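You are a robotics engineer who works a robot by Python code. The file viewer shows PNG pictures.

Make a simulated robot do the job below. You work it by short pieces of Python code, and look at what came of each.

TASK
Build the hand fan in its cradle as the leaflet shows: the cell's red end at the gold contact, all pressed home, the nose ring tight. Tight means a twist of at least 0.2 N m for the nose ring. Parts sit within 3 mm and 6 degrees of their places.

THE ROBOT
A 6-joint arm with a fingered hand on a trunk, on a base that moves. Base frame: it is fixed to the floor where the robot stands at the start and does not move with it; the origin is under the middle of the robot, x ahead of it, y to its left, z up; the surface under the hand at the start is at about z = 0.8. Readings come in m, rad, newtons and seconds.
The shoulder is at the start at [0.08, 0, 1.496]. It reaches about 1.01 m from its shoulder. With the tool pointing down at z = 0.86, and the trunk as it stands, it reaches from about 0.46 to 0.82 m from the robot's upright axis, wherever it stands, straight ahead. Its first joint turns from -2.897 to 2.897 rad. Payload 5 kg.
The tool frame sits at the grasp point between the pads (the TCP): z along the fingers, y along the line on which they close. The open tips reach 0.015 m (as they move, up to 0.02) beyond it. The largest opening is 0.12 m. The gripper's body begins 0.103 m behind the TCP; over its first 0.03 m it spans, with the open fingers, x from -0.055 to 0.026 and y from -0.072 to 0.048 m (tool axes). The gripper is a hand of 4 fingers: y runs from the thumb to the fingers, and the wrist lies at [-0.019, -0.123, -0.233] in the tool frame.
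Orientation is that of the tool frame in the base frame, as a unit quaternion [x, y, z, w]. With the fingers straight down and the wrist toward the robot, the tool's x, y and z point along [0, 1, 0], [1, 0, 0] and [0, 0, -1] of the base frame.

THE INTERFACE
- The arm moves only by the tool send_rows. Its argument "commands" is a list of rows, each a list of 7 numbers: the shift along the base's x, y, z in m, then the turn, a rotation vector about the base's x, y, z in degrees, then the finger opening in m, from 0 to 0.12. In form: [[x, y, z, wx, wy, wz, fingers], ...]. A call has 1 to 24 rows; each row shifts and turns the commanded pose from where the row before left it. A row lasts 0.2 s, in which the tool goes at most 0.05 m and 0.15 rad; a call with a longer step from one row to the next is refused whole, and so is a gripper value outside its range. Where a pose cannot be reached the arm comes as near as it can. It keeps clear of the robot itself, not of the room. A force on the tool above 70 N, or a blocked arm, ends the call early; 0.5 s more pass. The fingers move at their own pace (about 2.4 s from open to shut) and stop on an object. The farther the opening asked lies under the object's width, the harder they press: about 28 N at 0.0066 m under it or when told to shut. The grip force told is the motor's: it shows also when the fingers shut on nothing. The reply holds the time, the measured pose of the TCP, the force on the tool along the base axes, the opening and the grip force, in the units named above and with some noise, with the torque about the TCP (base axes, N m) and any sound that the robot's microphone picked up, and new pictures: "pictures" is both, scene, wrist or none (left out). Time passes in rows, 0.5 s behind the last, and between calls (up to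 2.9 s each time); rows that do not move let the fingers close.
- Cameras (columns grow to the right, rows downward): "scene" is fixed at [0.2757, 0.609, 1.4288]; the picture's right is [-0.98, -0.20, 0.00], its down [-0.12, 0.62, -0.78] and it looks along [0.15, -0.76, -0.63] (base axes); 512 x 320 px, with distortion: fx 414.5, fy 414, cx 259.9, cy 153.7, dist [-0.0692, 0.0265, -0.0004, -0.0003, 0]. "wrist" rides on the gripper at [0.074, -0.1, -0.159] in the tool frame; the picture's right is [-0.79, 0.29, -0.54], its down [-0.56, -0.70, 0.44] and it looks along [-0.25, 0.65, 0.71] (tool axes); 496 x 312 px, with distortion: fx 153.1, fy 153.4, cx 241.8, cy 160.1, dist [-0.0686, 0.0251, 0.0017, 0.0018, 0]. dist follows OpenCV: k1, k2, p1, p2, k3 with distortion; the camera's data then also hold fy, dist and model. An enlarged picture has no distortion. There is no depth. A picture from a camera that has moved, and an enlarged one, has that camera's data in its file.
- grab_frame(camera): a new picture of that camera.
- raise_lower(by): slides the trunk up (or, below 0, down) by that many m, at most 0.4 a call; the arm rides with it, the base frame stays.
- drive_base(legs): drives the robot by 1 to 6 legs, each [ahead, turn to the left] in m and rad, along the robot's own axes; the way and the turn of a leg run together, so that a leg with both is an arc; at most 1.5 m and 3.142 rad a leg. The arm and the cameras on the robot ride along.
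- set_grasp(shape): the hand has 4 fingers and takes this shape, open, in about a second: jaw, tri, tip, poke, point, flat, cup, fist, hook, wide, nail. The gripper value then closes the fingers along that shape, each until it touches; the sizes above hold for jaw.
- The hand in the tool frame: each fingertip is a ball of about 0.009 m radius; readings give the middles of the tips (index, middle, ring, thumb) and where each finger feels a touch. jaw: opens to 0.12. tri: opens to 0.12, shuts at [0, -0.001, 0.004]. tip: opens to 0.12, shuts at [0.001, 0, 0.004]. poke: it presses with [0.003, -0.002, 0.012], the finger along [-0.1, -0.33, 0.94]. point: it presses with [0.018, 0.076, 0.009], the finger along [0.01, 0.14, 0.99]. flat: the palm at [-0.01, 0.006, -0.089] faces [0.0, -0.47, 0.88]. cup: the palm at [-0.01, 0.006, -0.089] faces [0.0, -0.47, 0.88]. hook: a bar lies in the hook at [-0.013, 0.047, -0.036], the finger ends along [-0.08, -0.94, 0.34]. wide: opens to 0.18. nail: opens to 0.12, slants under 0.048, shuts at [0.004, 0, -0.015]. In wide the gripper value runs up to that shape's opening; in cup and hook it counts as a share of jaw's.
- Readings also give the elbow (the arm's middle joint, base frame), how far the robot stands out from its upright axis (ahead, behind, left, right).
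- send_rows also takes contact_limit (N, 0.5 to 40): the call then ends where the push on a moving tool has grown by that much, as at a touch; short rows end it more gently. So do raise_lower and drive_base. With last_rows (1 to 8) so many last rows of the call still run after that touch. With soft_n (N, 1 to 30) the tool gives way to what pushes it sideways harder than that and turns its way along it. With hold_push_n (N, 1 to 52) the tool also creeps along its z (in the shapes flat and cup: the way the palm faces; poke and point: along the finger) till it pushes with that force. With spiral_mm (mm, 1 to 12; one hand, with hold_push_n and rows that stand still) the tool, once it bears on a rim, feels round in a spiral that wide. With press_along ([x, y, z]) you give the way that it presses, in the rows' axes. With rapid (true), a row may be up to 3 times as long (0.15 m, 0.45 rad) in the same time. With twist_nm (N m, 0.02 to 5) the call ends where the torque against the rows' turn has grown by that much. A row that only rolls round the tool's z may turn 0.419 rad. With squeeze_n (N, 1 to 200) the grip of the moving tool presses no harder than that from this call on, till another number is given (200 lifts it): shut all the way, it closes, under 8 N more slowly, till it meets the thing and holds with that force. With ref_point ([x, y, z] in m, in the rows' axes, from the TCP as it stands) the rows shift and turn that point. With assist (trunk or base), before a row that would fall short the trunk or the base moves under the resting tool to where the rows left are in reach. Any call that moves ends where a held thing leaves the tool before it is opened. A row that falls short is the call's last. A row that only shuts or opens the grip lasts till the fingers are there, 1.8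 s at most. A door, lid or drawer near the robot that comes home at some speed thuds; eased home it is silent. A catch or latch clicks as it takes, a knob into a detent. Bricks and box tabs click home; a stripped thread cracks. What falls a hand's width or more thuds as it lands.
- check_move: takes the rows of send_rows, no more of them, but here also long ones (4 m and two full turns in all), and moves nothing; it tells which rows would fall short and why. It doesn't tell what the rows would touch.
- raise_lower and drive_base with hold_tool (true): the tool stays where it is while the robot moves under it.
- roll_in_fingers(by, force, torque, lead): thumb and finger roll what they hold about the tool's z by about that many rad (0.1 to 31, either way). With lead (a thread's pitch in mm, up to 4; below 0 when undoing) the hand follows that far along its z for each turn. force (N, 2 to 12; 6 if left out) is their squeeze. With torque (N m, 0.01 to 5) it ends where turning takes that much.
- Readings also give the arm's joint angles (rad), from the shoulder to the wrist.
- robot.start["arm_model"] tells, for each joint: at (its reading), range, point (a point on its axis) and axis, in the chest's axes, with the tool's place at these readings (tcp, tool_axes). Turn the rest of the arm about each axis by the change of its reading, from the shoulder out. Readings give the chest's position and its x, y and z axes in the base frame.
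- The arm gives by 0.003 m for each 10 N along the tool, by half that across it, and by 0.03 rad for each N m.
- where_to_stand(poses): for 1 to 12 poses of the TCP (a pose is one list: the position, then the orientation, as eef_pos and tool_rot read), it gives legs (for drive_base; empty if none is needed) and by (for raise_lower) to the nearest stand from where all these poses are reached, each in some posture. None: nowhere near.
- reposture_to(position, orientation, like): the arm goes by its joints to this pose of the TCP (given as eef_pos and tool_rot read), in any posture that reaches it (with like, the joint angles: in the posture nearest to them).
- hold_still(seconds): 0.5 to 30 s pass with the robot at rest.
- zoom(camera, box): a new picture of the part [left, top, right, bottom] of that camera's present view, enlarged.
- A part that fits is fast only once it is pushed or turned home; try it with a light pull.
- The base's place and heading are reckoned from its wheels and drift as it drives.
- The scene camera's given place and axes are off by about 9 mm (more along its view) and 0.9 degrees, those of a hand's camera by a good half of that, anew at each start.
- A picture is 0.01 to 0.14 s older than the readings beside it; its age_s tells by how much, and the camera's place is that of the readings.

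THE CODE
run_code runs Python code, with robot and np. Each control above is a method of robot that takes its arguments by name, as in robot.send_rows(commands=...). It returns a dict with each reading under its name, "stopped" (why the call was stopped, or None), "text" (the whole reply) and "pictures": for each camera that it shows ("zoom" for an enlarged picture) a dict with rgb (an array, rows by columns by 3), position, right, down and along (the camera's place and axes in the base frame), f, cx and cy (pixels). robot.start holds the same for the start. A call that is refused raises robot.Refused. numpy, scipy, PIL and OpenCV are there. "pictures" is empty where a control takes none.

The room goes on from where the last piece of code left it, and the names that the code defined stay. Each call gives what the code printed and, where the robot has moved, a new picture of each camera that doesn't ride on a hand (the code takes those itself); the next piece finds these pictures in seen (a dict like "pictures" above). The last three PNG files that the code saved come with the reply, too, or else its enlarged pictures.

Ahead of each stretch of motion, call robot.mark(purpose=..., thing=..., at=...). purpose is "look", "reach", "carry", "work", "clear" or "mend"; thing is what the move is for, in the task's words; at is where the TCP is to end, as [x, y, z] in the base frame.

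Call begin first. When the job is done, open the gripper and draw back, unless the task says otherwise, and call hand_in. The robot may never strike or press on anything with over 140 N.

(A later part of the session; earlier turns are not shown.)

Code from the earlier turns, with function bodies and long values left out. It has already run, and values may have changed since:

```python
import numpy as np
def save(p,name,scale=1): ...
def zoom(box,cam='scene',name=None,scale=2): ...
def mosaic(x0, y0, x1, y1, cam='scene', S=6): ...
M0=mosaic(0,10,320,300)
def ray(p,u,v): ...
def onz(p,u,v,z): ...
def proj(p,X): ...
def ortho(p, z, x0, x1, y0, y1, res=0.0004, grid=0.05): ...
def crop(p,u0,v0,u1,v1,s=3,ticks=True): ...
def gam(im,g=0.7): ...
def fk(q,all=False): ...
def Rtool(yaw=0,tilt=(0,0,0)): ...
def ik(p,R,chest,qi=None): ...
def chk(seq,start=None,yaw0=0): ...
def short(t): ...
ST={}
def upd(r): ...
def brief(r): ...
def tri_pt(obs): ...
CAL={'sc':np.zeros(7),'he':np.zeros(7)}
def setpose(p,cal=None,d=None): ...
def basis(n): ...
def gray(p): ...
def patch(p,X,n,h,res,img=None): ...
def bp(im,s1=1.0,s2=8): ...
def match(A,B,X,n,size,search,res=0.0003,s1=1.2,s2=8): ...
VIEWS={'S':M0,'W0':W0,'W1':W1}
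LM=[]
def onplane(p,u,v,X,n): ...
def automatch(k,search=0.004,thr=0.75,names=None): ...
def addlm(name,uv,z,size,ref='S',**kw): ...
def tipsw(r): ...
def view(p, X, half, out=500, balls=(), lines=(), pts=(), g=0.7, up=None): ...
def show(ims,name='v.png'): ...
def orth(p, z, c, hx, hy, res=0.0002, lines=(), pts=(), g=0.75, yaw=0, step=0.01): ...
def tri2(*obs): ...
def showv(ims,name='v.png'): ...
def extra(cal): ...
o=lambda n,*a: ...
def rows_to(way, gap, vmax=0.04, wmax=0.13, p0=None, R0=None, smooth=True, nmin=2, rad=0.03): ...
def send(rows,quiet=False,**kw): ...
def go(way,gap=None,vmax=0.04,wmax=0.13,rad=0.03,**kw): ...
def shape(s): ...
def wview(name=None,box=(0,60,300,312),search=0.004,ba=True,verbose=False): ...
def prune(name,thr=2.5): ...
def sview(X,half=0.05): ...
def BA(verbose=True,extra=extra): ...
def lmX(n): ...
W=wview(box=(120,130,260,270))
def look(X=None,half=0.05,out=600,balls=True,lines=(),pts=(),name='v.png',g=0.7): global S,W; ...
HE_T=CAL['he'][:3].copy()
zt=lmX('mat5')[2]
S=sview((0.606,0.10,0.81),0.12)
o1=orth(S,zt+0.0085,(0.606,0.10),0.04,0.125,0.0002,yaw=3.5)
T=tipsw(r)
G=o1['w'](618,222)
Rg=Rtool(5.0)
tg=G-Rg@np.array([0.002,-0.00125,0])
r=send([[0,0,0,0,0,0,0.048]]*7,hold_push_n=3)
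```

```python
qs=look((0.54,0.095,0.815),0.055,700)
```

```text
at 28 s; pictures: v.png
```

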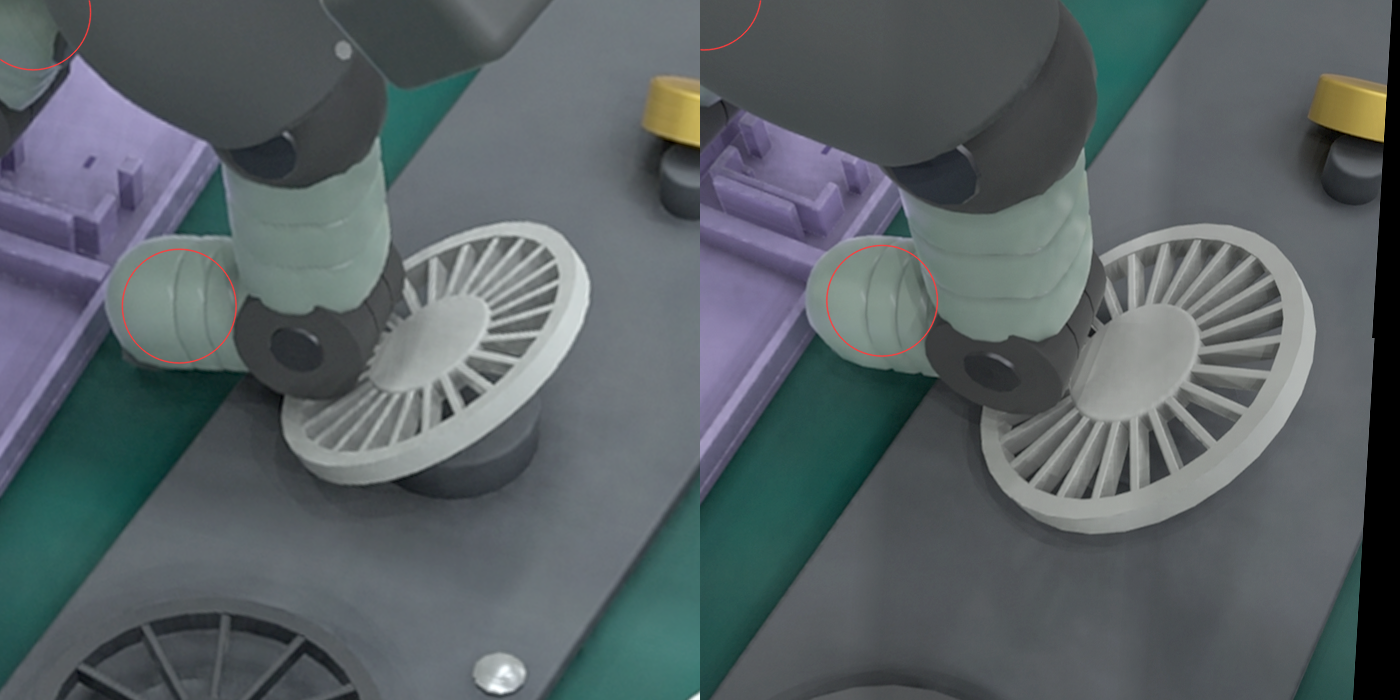

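```python
robot.mark(purpose='mend',thing='front grille',at=[0.6025,0.10,0.82])
r=send([[0,0,0.0015,0,0,0,0.048]]*8+[[0,0,0.003,0,0,0,0.048]]*3)
qs=look((0.54,0.095,0.815),0.055,600)
T=tipsw(r)
oa=orth(S,0.815,(0.55,0.07),0.07,0.08,0.00025); ob=orth(M0,0.815,(0.55,0.07),0.07,0.08,0.00025); show([oa,ob],'o.png')
```

```text
t 30.3 p [0.603, 0.0997, 0.8192] rv [0.32 0.   5.11] F [0.6, 0.3, 0.8] T [-0.02, -0.05, 0.01] gap 0.0484 gf 0.1 STOP: None
   | joints allow a turn about the tool's z of: [1.222, -1.047]
at 30 s; pictures: scene, v.png, o.png
```

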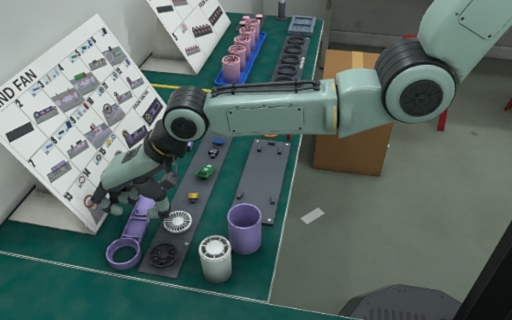

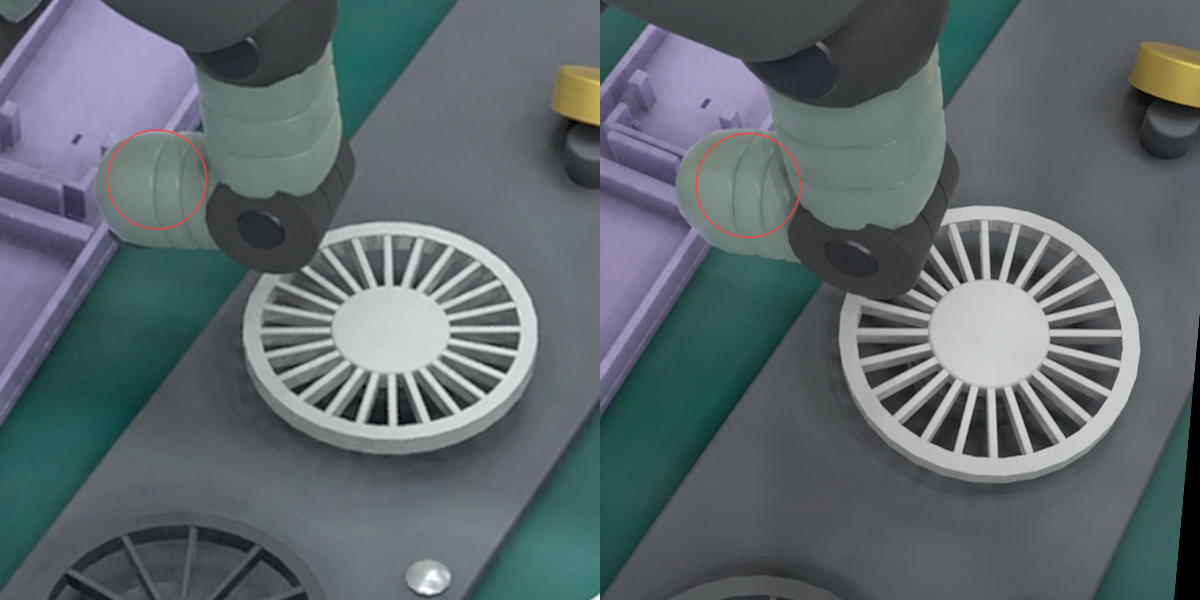

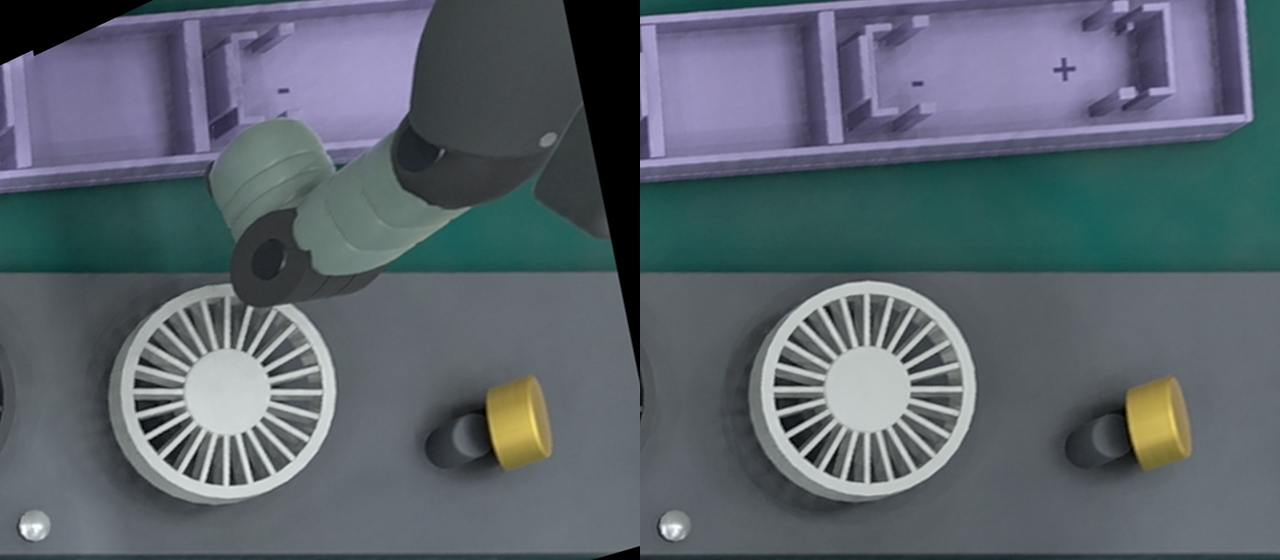

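```python
for l in LM:
    if l['name'].startswith('wg'): l['gone']=True
tg=np.array([0.6067,0.0555,0.803])
robot.mark(purpose='reach',thing='back shell',at=[float(x) for x in tg])
r=go([(tg+[0,0,0.016],Rtool(5)),tg],gap=0.048,vmax=0.014,rad=0.008)
r=send([[0,0,0,0,0,0,0.048]]*8,hold_push_n=3)
print(r['fingertips'])
```

```text
t 32.0 p [0.6059, 0.0568, 0.8031] rv [0.   0.   5.11] F [0.2, 0.3, 0.8] T [-0.01, 0.0, -0.01] gap 0.0484 gf 0.1 STOP: None
   | joints allow a turn about the tool's z of: [1.222, -1.047]
t 34.0 p [0.6075, 0.0554, 0.7937] rv [-0.08 -0.08  4.94] F [0.0, -0.4, 2.3] T [0.03, -0.08, 0.0] gap 0.0479 gf 0.1 STOP: None
   | mean force: [0.3, -0.01, 0.08]
   | touch: [[0.0076, 0.0289, -0.0045], -, -, -]
   | joints allow a turn about the tool's z of: [1.222, -0.873]
[[0.002, 0.0337, -0.0152], [-0.0114, -0.0037, -0.0556], [-0.0333, -0.0081, -0.0651], [0.0021, -0.0351, -0.0168]]
at 34 s; pictures: scene
```

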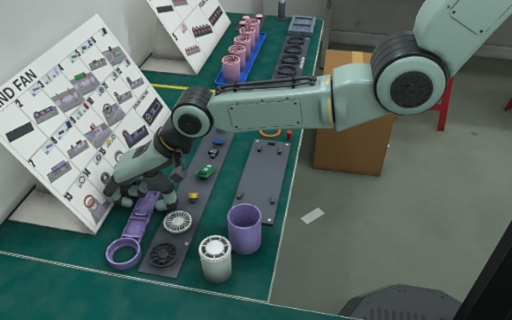

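```python
r=send([[0,0,0,0,0,0,0.0]]*5,hold_push_n=3,squeeze_n=5)
print(r['fingertips'])
qs=look(ST['p']+[0,0,0.012],0.04,600)
```

```text
t 36.0 p [0.6077, 0.0555, 0.7933] rv [ 0.   -0.32  4.94] F [-0.8, 0.3, 3.5] T [0.05, -0.04, -0.03] gap 0.0328 gf 5.2 STOP: None
   | mean force: [0.13, 0.05, 2.76]
   | touch: [[0.0058, 0.0178, -0.0125], -, -, [0.0022, -0.0187, -0.014]]
   | joints allow a turn about the tool's z of: [1.222, -0.873]
[[0.0029, 0.0244, -0.0152], [-0.0105, -0.0038, -0.0654], [-0.0335, -0.0078, -0.075], [0.0034, -0.027, -0.017]]
at 36 s; pictures: scene, v.png
```

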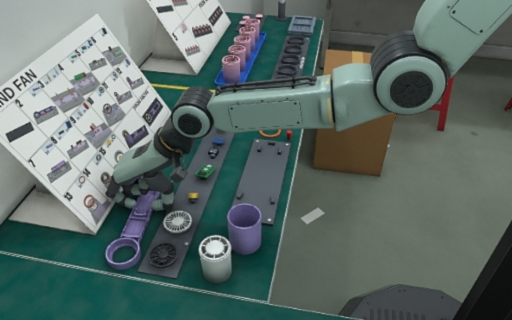

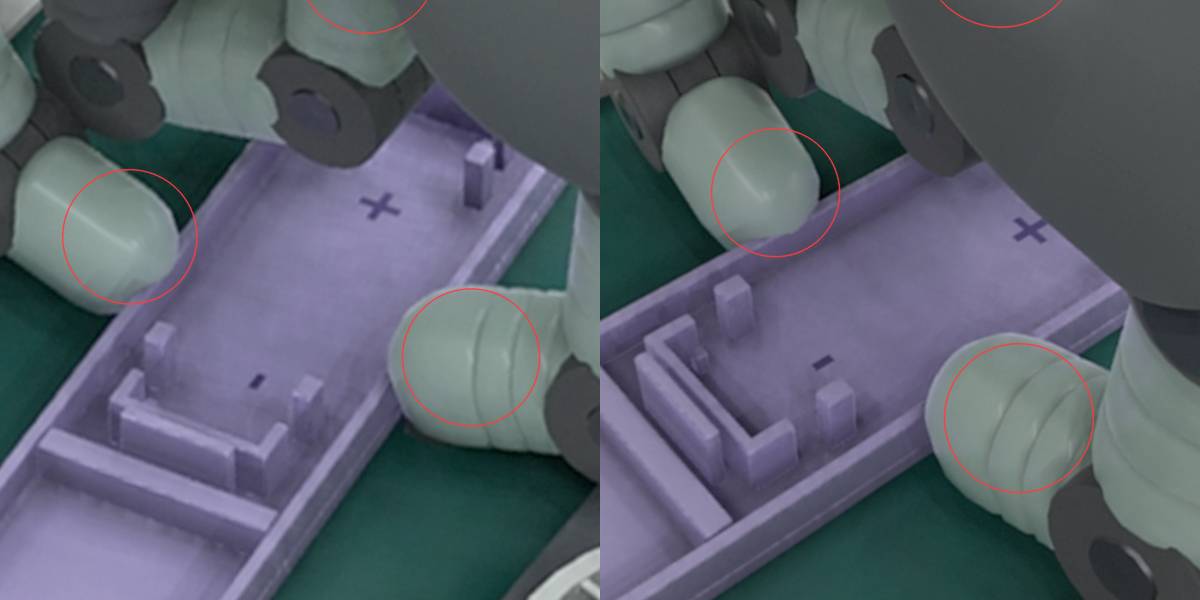

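```python
robot.mark(purpose='carry',thing='back shell',at=[0.6077,0.0555,0.815])
r=send([[0,0,0.004,0,0,0,0],[0,0,0.006,0,0,0,0],[0,0,0.006,0,0,0,0],[0,0,0.005,0,0,0,0]])
print(r['fingertips'])
qs=look(ST['p']+[0,0.04,0.0],0.09,600)
```

```text
t 37.3 p [0.6078, 0.0562, 0.8148] rv [-0.16 -0.16  4.94] F [0.6, 0.0, -0.1] T [0.0, 0.0, -0.01] gap 0.0325 gf 5.0 STOP: None
   | touch: [[0.0027, 0.0192, -0.0134], -, -, [0.0019, -0.0187, -0.0146]]
   | joints allow a turn about the tool's z of: [1.396, -1.047]
[[0.003, 0.0268, -0.0148], [-0.011, -0.0037, -0.0667], [-0.0335, -0.0078, -0.075], [0.0034, -0.027, -0.017]]
at 37 s; pictures: scene, v.png
```

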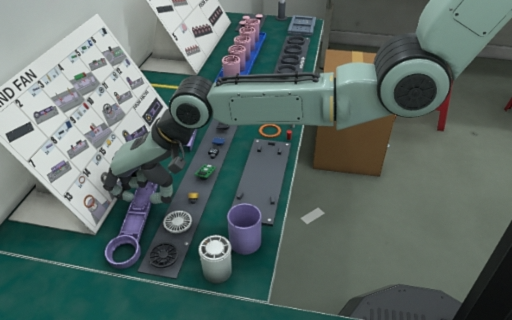

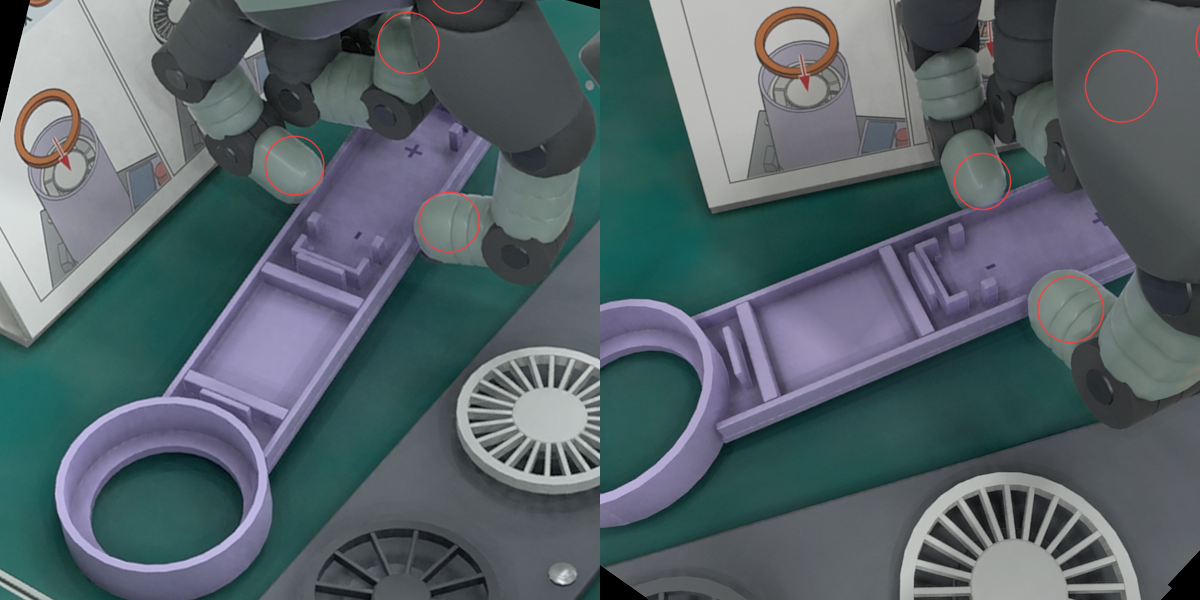

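```python
W3=wview('W3',box=(0,60,300,312),search=0.003)
S=sview((0.606,0.10,0.82),0.12)
zt=lmX('mat5')[2]
oa=orth(S,0.82,(0.604,0.12),0.04,0.105,0.000175,yaw=5); ob=orth(W3,0.82,(0.604,0.12),0.04,0.105,0.000175,yaw=5)
showv([oa,ob])
```

```text
W3 matches 9 d [-0.45  0.2  -0.38  0.1   0.69 -0.27] he [ 6.36  0.28  2.83  7.19  3.43 -2.9   0.68]
at 37 s; pictures: v.png
```

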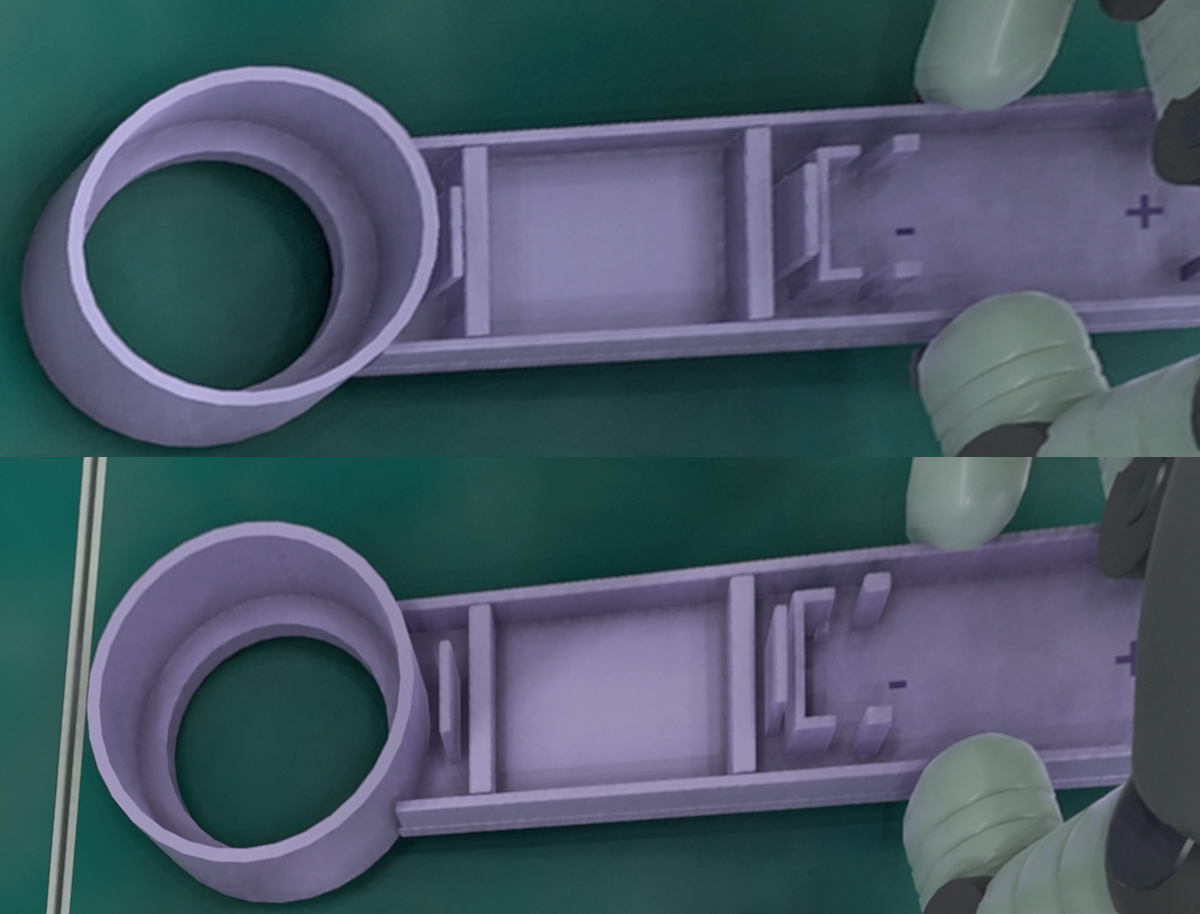

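```python
robot.mark(purpose='mend',thing='back shell',at=[0.6078,0.006,0.7945])
r=go([((0.6078,0.006,0.8135),Rtool(3.8)),(0.6078,0.005,0.7950)],gap=0,vmax=0.010,rad=0.008)
r=send([[0,0,0,0,0,0,0.046]])
print(r['fingertips'])
S=sview((0.606,0.05,0.81),0.12)
o1=orth(S,zt+0.0085,(0.606,0.05),0.04,0.125,0.0002,yaw=3.5); show([o1],'o.png')
```

```text
t 39.6 p [0.6079, 0.0053, 0.7943] rv [-0.16 -0.16  3.97] F [-0.2, -0.3, 0.8] T [0.01, -0.01, 0.01] gap 0.0325 gf 5.3 STOP: None
   | touch: [[0.0037, 0.0192, -0.0136], -, -, [0.0022, -0.0183, -0.015]]
   | joints allow a turn about the tool's z of: [1.222, -0.873]
t 41.1 p [0.6075, 0.0054, 0.7942] rv [-0.16 -0.16  3.97] F [-1.0, 0.2, 1.0] T [0.02, -0.05, -0.02] gap 0.0467 gf 0.0 STOP: None
   | mean force: [-0.4, 0.03, 1.08]
   | touch: [[0.0073, 0.0313, -0.005], -, -, -]
   | joints allow a turn about the tool's z of: [1.222, -0.873]
[[0.0023, 0.0357, -0.0155], [-0.011, -0.0036, -0.0568], [-0.0327, -0.0078, -0.0661], [0.0034, -0.0331, -0.0152]]
at 41 s; pictures: scene, o.png
```

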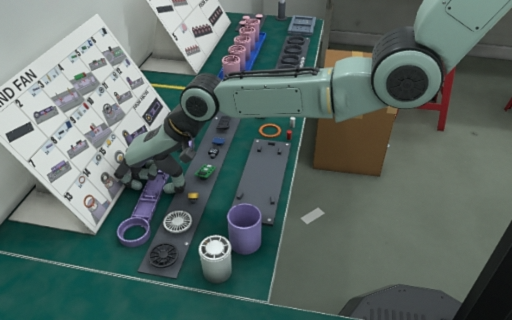

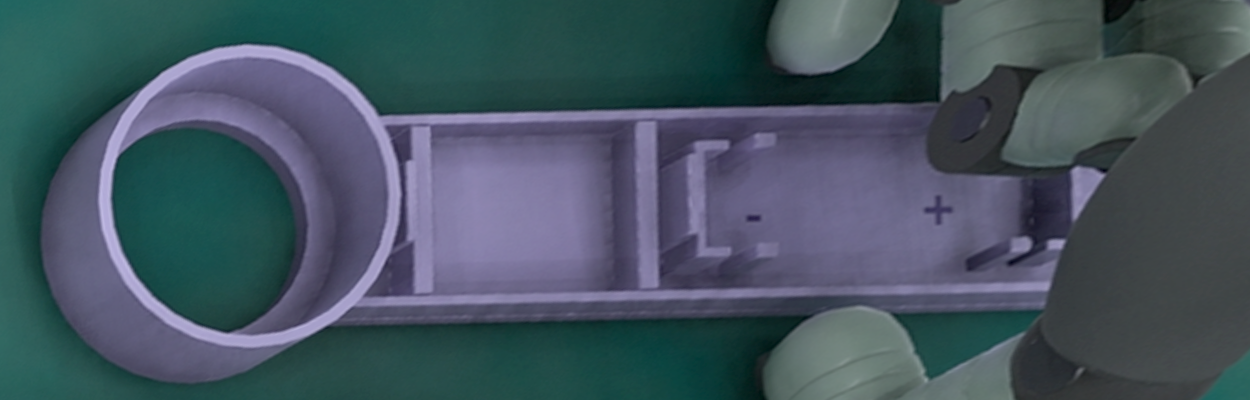

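```python
G=o1['w'](620,204); print(G)
Rg=Rtool(4.75); tg=G-Rg@np.array([0.0025,0.0003,0]); tg[2]=0.7945
robot.mark(purpose='reach',thing='back shell',at=[float(x) for x in tg])
r=go([ST['p']+[-0.001,0.004,0.003],(tg+[0,-0.004,0.003],Rg),tg],gap=0.046,vmax=0.014,rad=0.003)
r=send([[0,0,0,0,0,0,0.046]]*3+[[0,0,0,0,0,0,0.0]]*5,hold_push_n=3,squeeze_n=6)
print(r['fingertips'])
robot.mark(purpose='carry',thing='back shell',at=[0.3881,-0.075,0.83])
r=send([[0,0,0.004,0,0,0,0],[0,0,0.006,0,0,0,0],[0,0,0.007,0,0,0,0],[0,0,0.007,0,0,0,0],[0,0,0.006,0,0,0,0]])
qs=look(ST['p']+[0,0.02,0.0],0.10,600,balls=False)
```

```text
[0.6051 0.0509 0.8101]
t 42.7 p [0.6053, 0.0488, 0.7958] rv [0.32 0.   4.37] F [0.3, 0.6, 1.5] T [0.02, -0.07, 0.03] gap 0.0456 gf 0.1 STOP: None
   | touch: [[0.0064, 0.0278, -0.0055], -, -, -]
   | joints allow a turn about the tool's z of: [1.222, -0.873]
t 45.2 p [0.6046, 0.0483, 0.7939] rv [0.32 0.32 4.46] F [0.2, 1.1, 3.0] T [0.06, 0.0, 0.0] gap 0.0326 gf 6.2 STOP: None
   | mean force: [0.49, 0.28, 2.63]
   | touch: [[0.0053, 0.0188, -0.0125], -, -, [0.0031, -0.0195, -0.0136]]
   | joints allow a turn about the tool's z of: [1.222, -0.873]
[[0.0019, 0.0248, -0.015], [-0.011, -0.0035, -0.0671], [-0.0326, -0.0075, -0.0755], [0.0033, -0.0275, -0.0173]]
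t 46.6 p [0.6047, 0.049, 0.8231] rv [0.32 0.49 4.3 ] F [-0.6, -0.7, 0.0] T [0.0, -0.03, 0.0] gap 0.0322 gf 5.4 STOP: None
   | touch: [[0.0037, 0.0191, -0.0138], -, -, [0.004, -0.0193, -0.0125]]
   | joints allow a turn about the tool's z of: [1.396, -1.047]
at 47 s; pictures: scene, v.png
```

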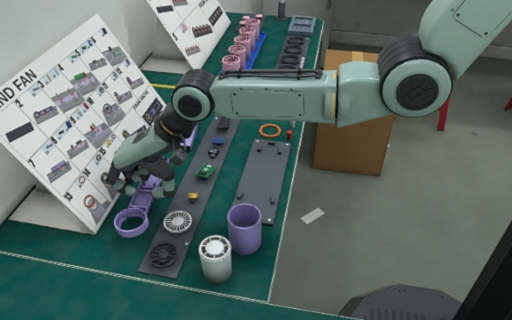

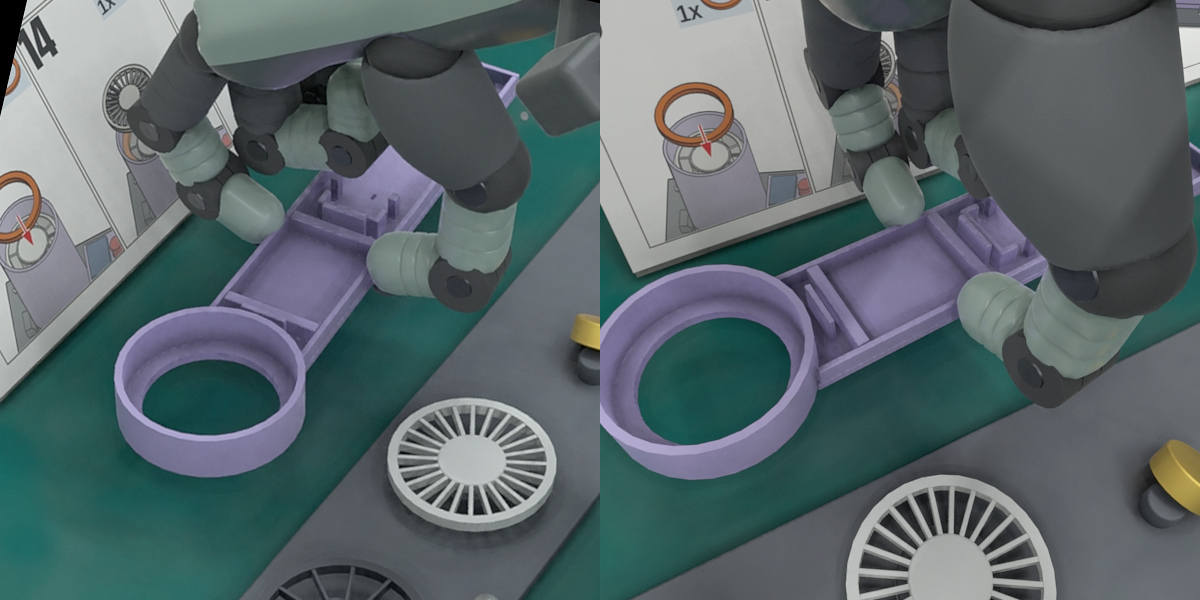

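```python
hov=np.array([0.3878,-0.0745-0.003,0.816])
r=go([(0.59,0.035,0.832),((0.44,-0.0775,0.832),Rtool(0.1)),hov+[0,0,0.012],hov],gap=0,vmax=0.025)
print(r['fingertips'])
W4=wview('W4',box=(0,60,330,312),search=0.003,ba=False)
S=sview((0.388,-0.07,0.82),0.135)
oa=orth(S,0.83,(0.388,-0.07),0.055,0.145,0.0002); ob=orth(W4,0.83,(0.388,-0.07),0.055,0.145,0.0002)
showv([oa,ob])
```

```text
t 49.7 p [0.3885, -0.0784, 0.8168] rv [0.   0.   0.16] F [-0.3, 0.4, -0.2] T [-0.02, -0.01, -0.03] gap 0.0328 gf 6.3 STOP: None
   | touch: [[0.0035, 0.0183, -0.014], -, -, [0.0033, -0.019, -0.013]]
   | joints allow a turn about the tool's z of: [2.443, -2.443]
[[0.003, 0.0257, -0.0153], [-0.011, -0.0032, -0.0692], [-0.0331, -0.0045, -0.0783], [0.0033, -0.0275, -0.0173]]
at 50 s; pictures: scene, v.png
```

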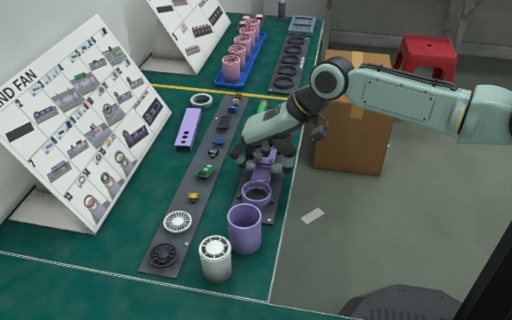

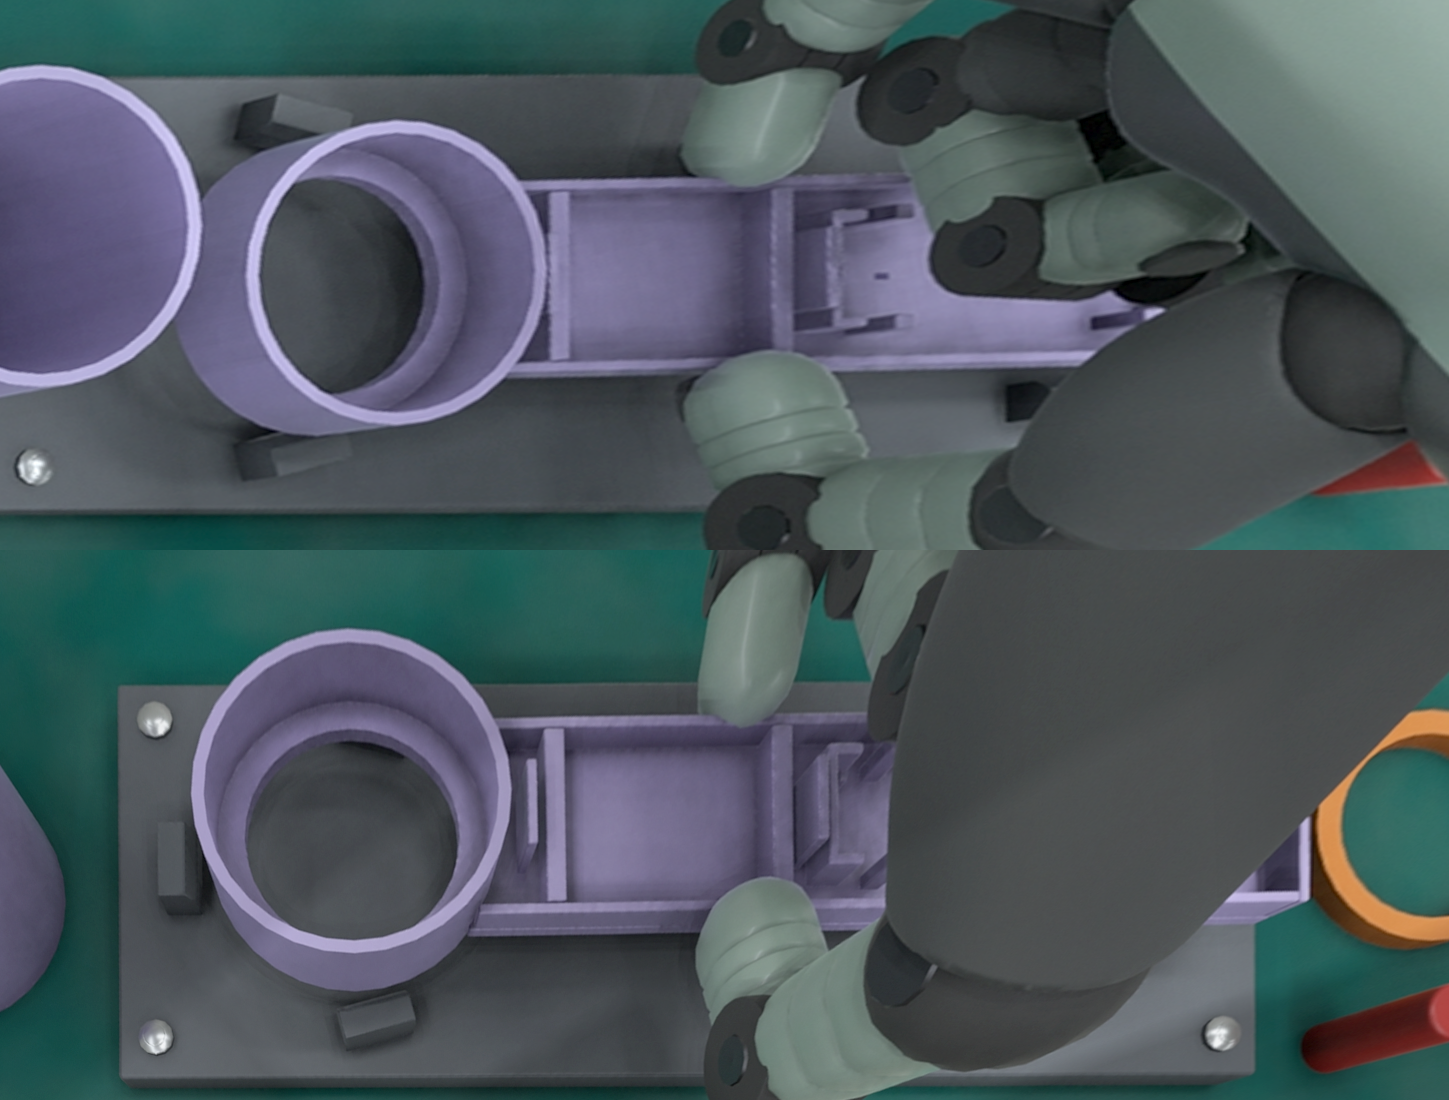

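```python
oc=orth(M0,0.806,(0.385,-0.072),0.055,0.145,0.0002,g=0.6)
for l in LM:
    if l['name'] in('crA','crB','crC'): l['X']=onz(M0,*l['obs']['S'],0.806); l['plane']='cradle'
print(automatch('W4',0.005),[l['name'] for l in LM if 'W4' in l['obs']])
def addman(name,obs,sig=0.8,plane=None):
    ob_={k:proj(VIEWS[k],q['w'](u,v)) if 'w' in q else proj(VIEWS[k],q['position']+ray(q,u,v)) for k,(q,u,v) in obs.items()}
    old=[l for l in LM if l['name']==name]
    if old: old[0]['obs'].update(ob_); return
    LM.append(dict(name=name,X=tri_pt([(VIEWS[k],*v) for k,v in ob_.items()])[0],obs=ob_,sig=sig,plane=plane))
addman('scr_pn',{'S':(oa,34,466),'W4':(ob,155,486)},1.0,'scr')
oa0=orth(M0,0.83,(0.388,-0.07),0.055,0.145,0.0002)
show([view(M0,lmX('crB'),0.02,400,pts=[lmX('crB')]),view(W4,lmX('crB'),0.02,400,pts=[lmX('crB')]),view(M0,lmX('crC'),0.02,400,pts=[lmX('crC')]),view(W4,lmX('crC'),0.02,400,pts=[lmX('crC')])])
BA(); print(automatch('W4',0.002)); prune('W4'); BA()
for n in ['crB','crC','scr_pn','mat5']: print(n,lmX(n))
print([l['name'] for l in LM if 'W4' in l['obs']])
```

```text
21 ['L0', 'L1', 'L25', 'L35', 'L39', 'L40', 'L46', 'L47', 'L51', 'L55', 'L58', 'L66', 'L69', 'L70', 'L76', 'pcb0', 'pcb1', 'crB', 'crC', 'mat7', 'mat20']
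cost 114 n 778 sc [-11.5256 -26.3606 -11.1215   7.7662   1.7934   2.0322   0.1557] he [ 6.4555  0.0554  2.8288  6.9078  3.2316 -4.8783  1.2242]
  S 122 med 0.11 max 2.9 []
  W0 93 med 0.12 max 3.4 [-0.79  1.53  0.4   0.72 -0.3   0.57]
  W1 105 med 0.16 max 9.3 [ 0.12 -0.06 -0.06 -0.06  0.12  0.68]
  W2 9 med 0.18 max 3.3 [ 0.49 -0.08  0.57 -0.36 -0.19 -0.65]
  W3 9 med 0.20 max 0.3 [-0.4   0.1  -0.23  0.15  0.58 -0.3 ]
  W4 22 med 0.14 max 1.3 [-0.22  0.1  -0.22  0.   -0.18 -0.19]
23
cost 114 n 780 sc [-11.5467 -26.3534 -11.1583   7.7272   1.7628   2.0291   0.1389] he [ 6.4556  0.05    2.8288  6.9008  3.205  -4.8702  1.2137]
  S 122 med 0.11 max 2.9 []
  W0 93 med 0.12 max 3.4 [-0.8   1.54  0.4   0.7  -0.3   0.58]
  W1 105 med 0.16 max 9.3 [ 0.12 -0.05 -0.05 -0.08  0.12  0.69]
  W2 9 med 0.18 max 3.3 [ 0.49 -0.08  0.56 -0.37 -0.19 -0.65]
  W3 9 med 0.20 max 0.3 [-0.4   0.1  -0.23  0.15  0.58 -0.29]
  W4 23 med 0.14 max 1.2 [-0.23  0.1  -0.22  0.05 -0.17 -0.22]
crB [ 0.3457 -0.2008  0.8087]
crC [0.3436 0.0583 0.8088]
scr_pn [0.3532 0.05   0.8102]
mat5 [ 0.6139 -0.0554  0.802 ]
['L0', 'L1', 'L25', 'L35', 'L39', 'L40', 'L46', 'L47', 'L51', 'L55', 'L58', 'L66', 'L69', 'L70', 'L76', 'L86', 'pcb0', 'pcb1', 'crB', 'crC', 'mat7', 'mat20', 'scr_pn']
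at 50 s; pictures: v.png
```

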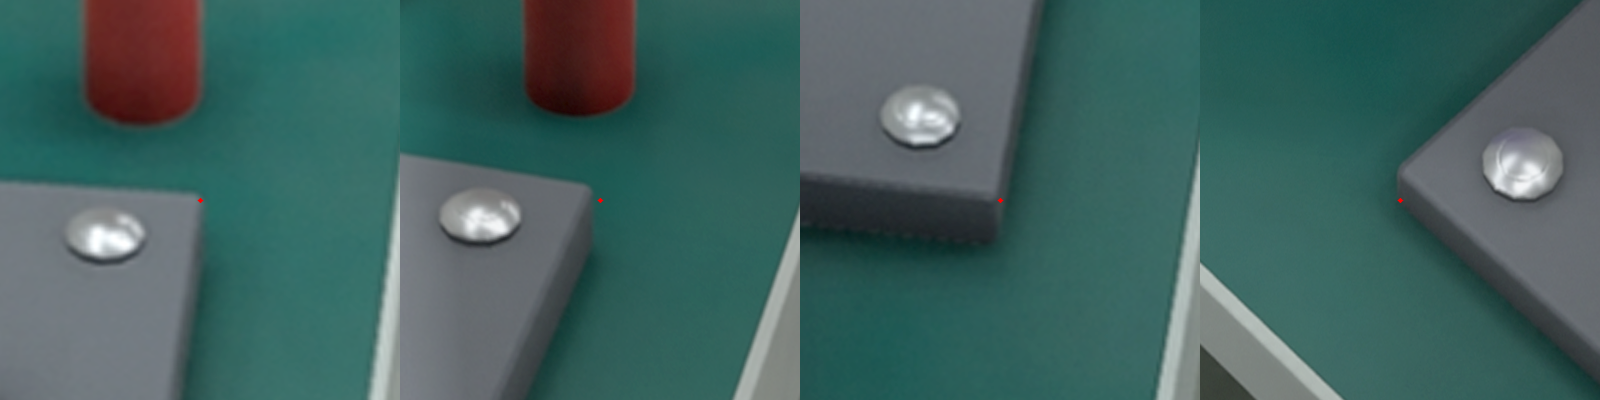

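```python
HE_T[2]+=0.0029
BA(False); zt=lmX('mat5')[2]; zc=lmX('crB')[2]; print(zt,zc,CAL['he']*1000); setpose(S)
oa=orth(S,0.83,(0.388,-0.07),0.055,0.145,0.0002); ob=orth(W4,0.83,(0.388,-0.07),0.055,0.145,0.0002)
oc=orth(M0,zc,(0.388,-0.07),0.05,0.145,0.0002,g=0.6); od=orth(W4,zc,(0.388,-0.07),0.05,0.145,0.0002,g=0.6)
showv([oa,ob]); showv([oc,od],'c.png')
```

```text
0.7990776038938738 0.8058629989153765 [ 6.4559  0.0649  5.7193  6.9306  3.2354 -4.8739  1.2166]
at 50 s; pictures: v.png, c.png
```

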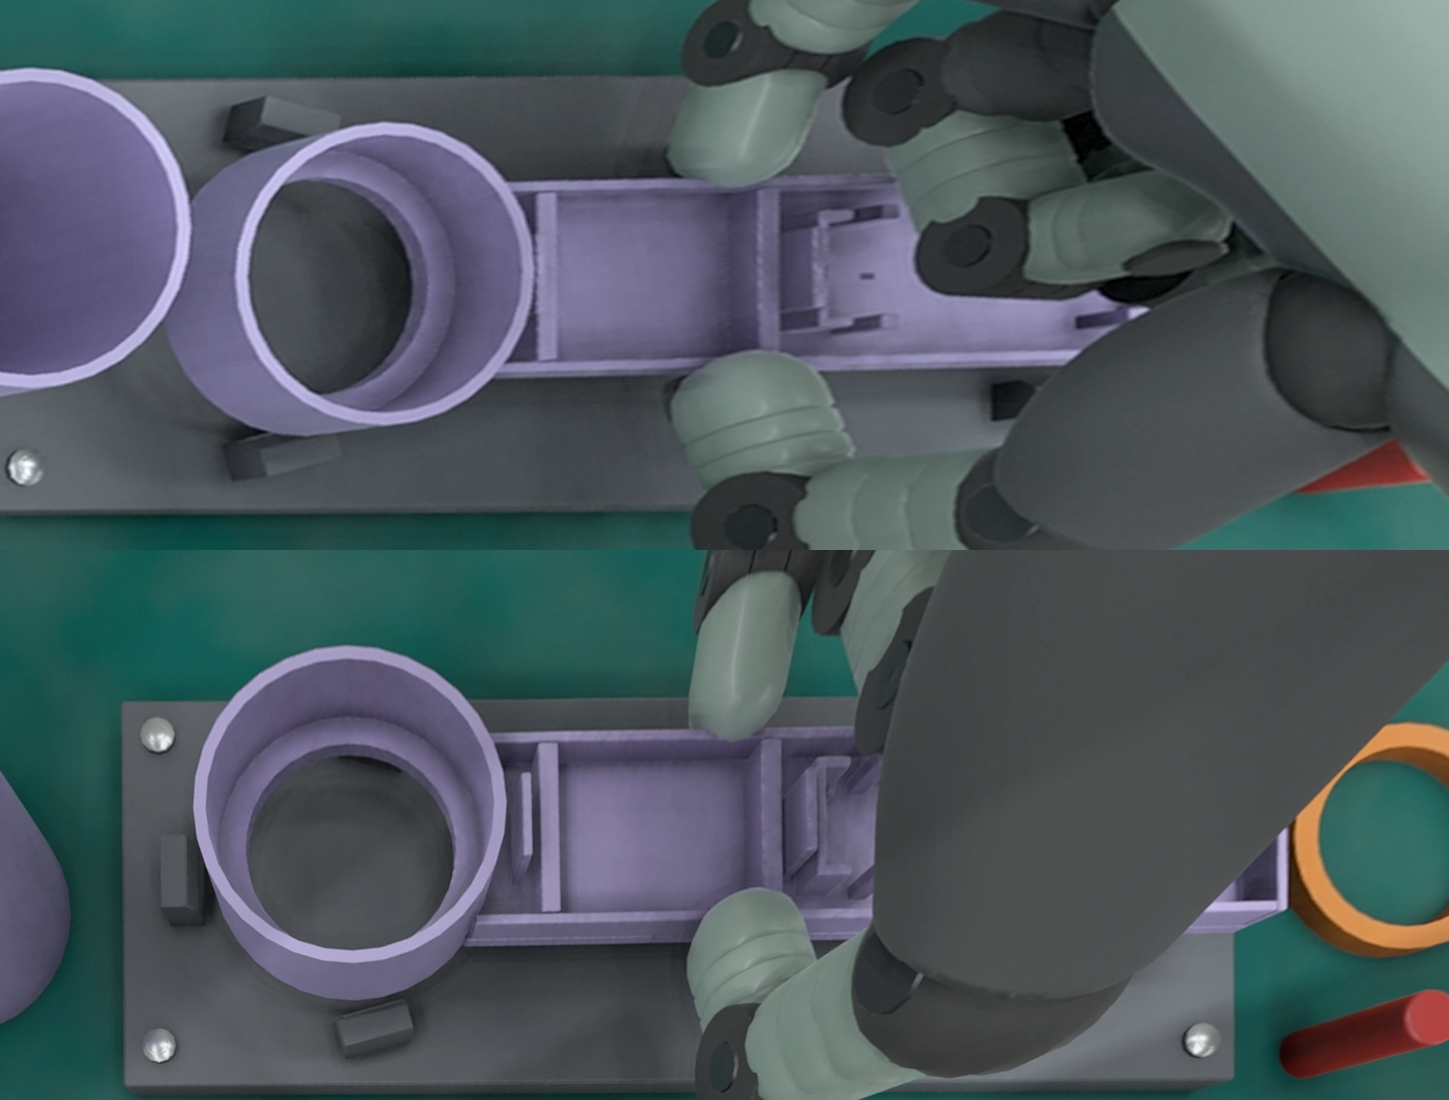

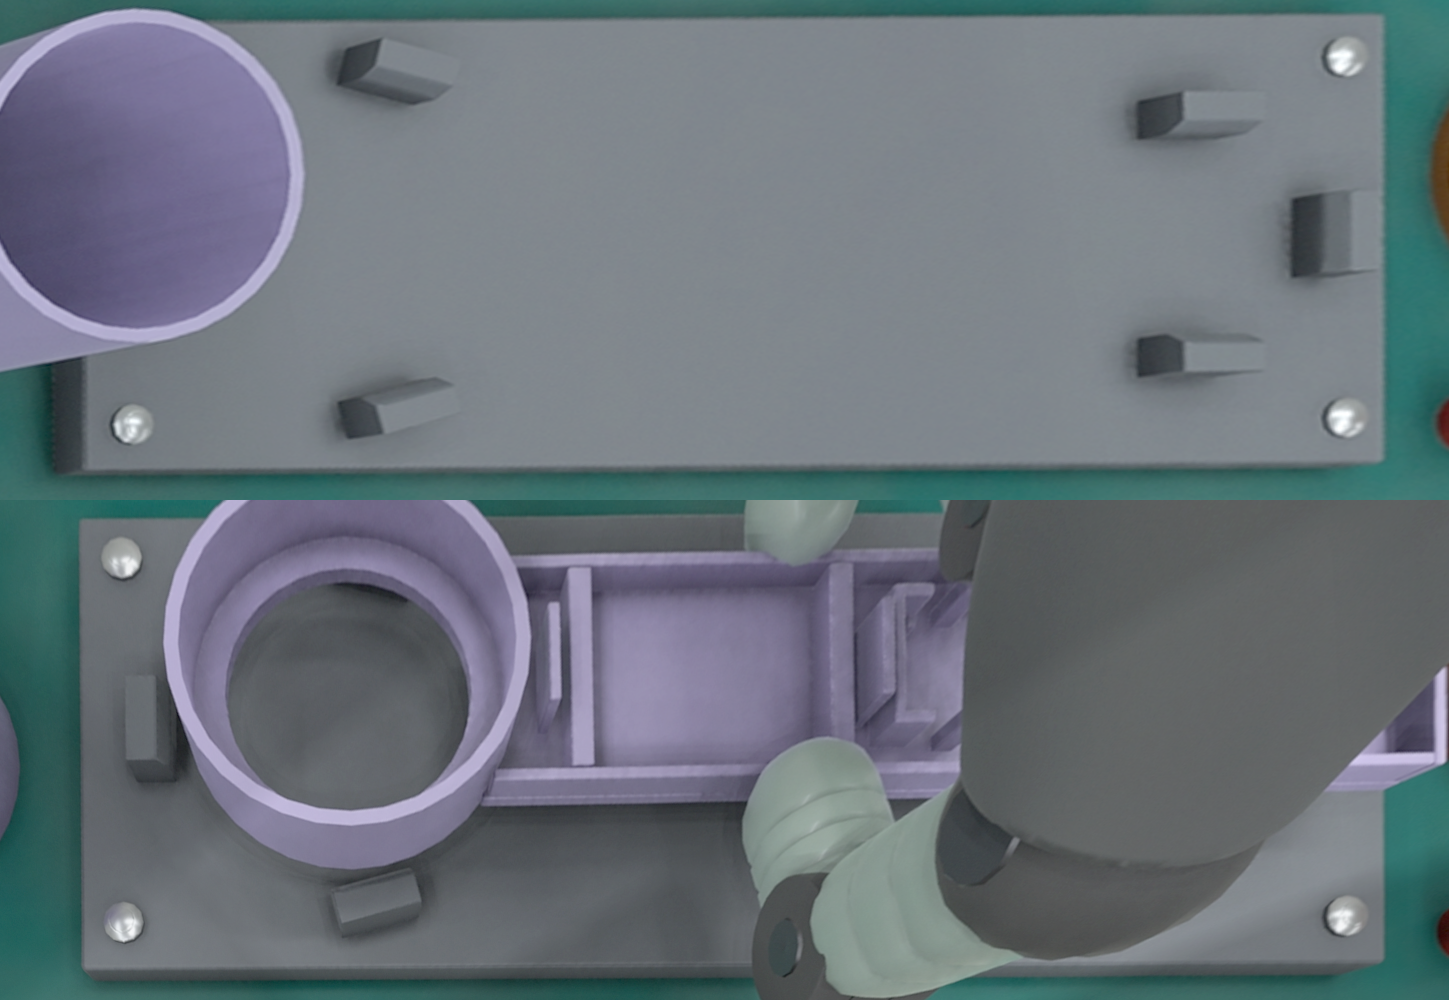

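```python
print(tri2((oa,384,274),(ob,351,256)),tri2((oa,547,276),(ob,549,277)),tri2((oa,768,273),(ob,771,274)))
robot.mark(purpose='carry',thing='back shell',at=[0.390,-0.0764,0.801])
r=send([[0.0008,0.001,-0.002,0,0,-0.4,0],[0.0008,0.001,-0.002,0,0,-0.4,0],[0,0,-0.002,0,0,0,0]]+[[0,0,-0.0015,0,0,0,0]]*9,contact_limit=2.5)
S=sview((0.388,-0.07,0.81),0.135); W=wview(box=(60,100,330,312))
oa=orth(S,0.8145,(0.388,-0.07),0.05,0.145,0.0002); ob=orth(W,0.8145,(0.388,-0.07),0.05,0.145,0.0002)
showv([oa,ob])
```

```text
(array([0.3869, 0.0046, 0.8366]), np.float64(0.06)) (array([ 0.3879, -0.035 ,  0.8295]), np.float64(0.02)) (array([ 0.3886, -0.0796,  0.8293]), np.float64(0.09))
t 51.7 p [0.3902, -0.0754, 0.8067] rv [ 0.08 -0.08 -0.32] F [0.3, -0.2, 1.0] T [0.01, 0.05, 0.0] gap 0.0327 gf 5.4 STOP: stopped in row 8: the force on the tool changed by as much as was asked; the commanded pose now lies on the row's line, as far along as the tool got
   | touch: [[0.0029, 0.0191, -0.0136], -, -, [0.0036, -0.0191, -0.0132]]
   | joints allow a turn about the tool's z of: [2.967, -2.793]
   | stopped in row 8: the force on the tool changed by as much as was asked; the commanded pose now lies on the row's line, as far along as the tool got
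at 52 s; pictures: scene, v.png
```

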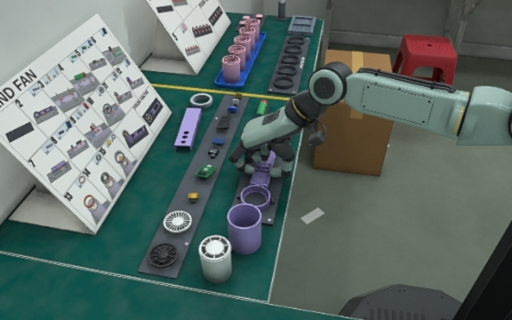

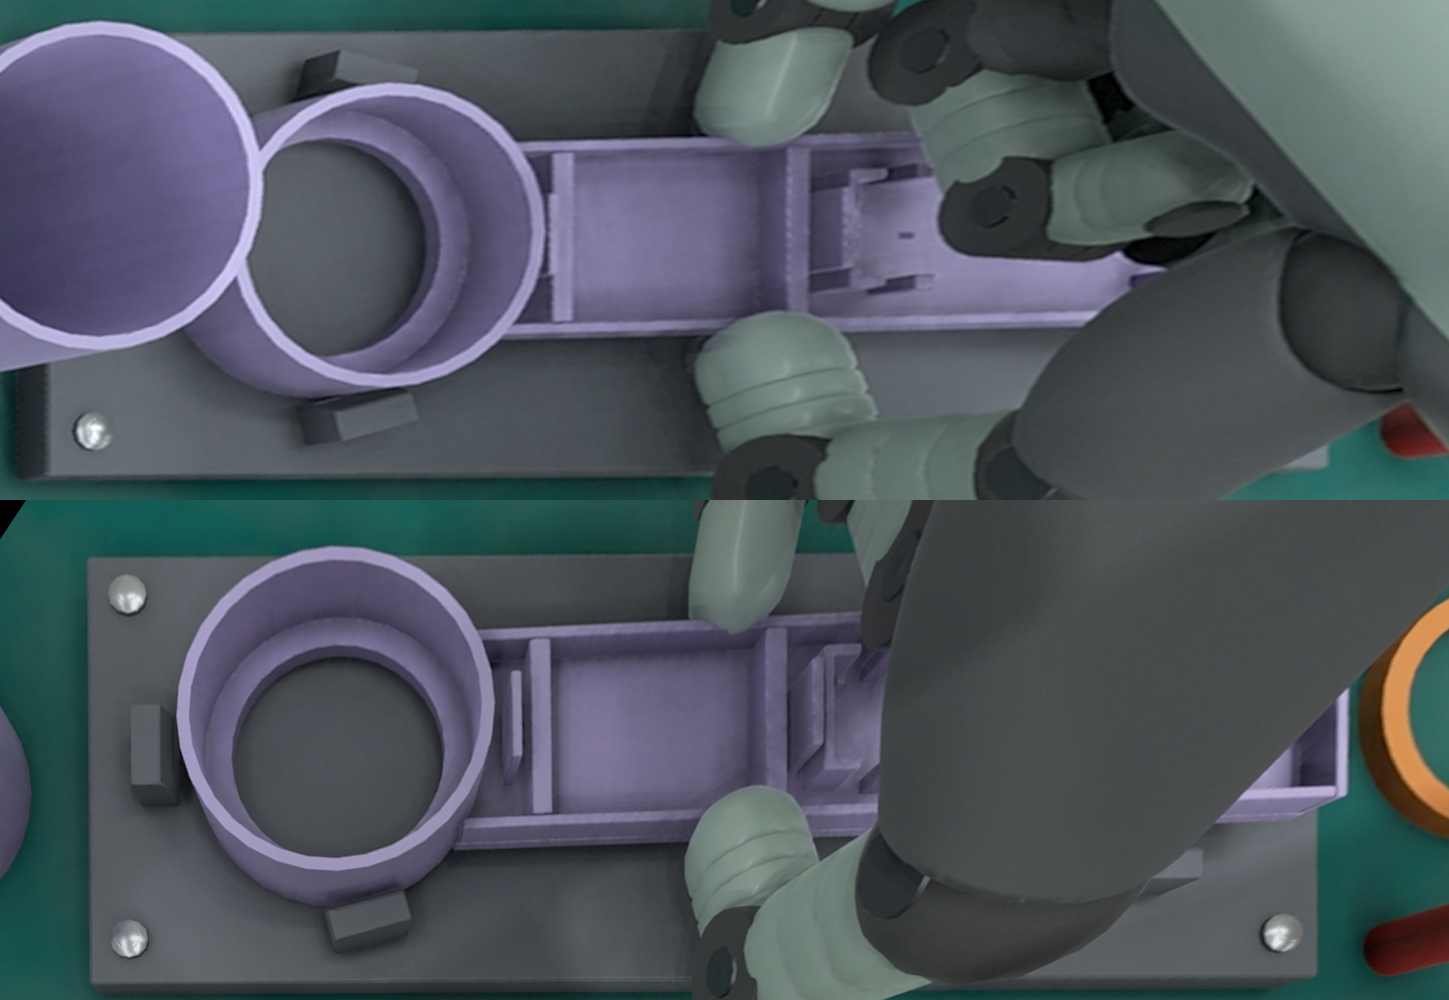

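```python
r1=tri2((oa,563,236),(ob,542,226)); r2=tri2((oa,797,230),(ob,776,215)); rg=tri2((oa,392,234),(ob,336,208)); print(rg,r1,r2)
d=(r2[0]-r1[0]); d/=np.linalg.norm(d); print(d)
for zz in [0.820,0.823,0.826]: print(zz,ob['w'](1347,295,zz))
print('end by model',r2[0]+d*0.1048)
print('screws',ob['w'](129,438,0.8072),ob['w'](1282,433,0.8072),lmX('scr_pn'),od['w'](1346,416,0.8072),od['w'](124,421,0.8072))
show([view(W,(0.385,-0.18,0.815),0.03,600,g=0.6)])
```

```text
(array([0.3887, 0.0074, 0.8255]), np.float64(0.24)) (array([ 0.3896, -0.0323,  0.8195]), np.float64(0.24)) (array([ 0.3903, -0.0765,  0.8214]), np.float64(0.28))
[ 0.0178 -0.9989  0.0429]
0.82 [ 0.3757 -0.1869  0.82  ]
0.823 [ 0.3738 -0.1828  0.823 ]
0.826 [ 0.372  -0.1787  0.826 ]
end by model [ 0.3922 -0.1812  0.8259]
screws [0.3534 0.0513 0.8072] [ 0.3545 -0.1909  0.8072] [0.3532 0.05   0.8073] [ 0.3543 -0.1927  0.8072] [0.3533 0.0497 0.8072]
at 52 s; pictures: v.png
```

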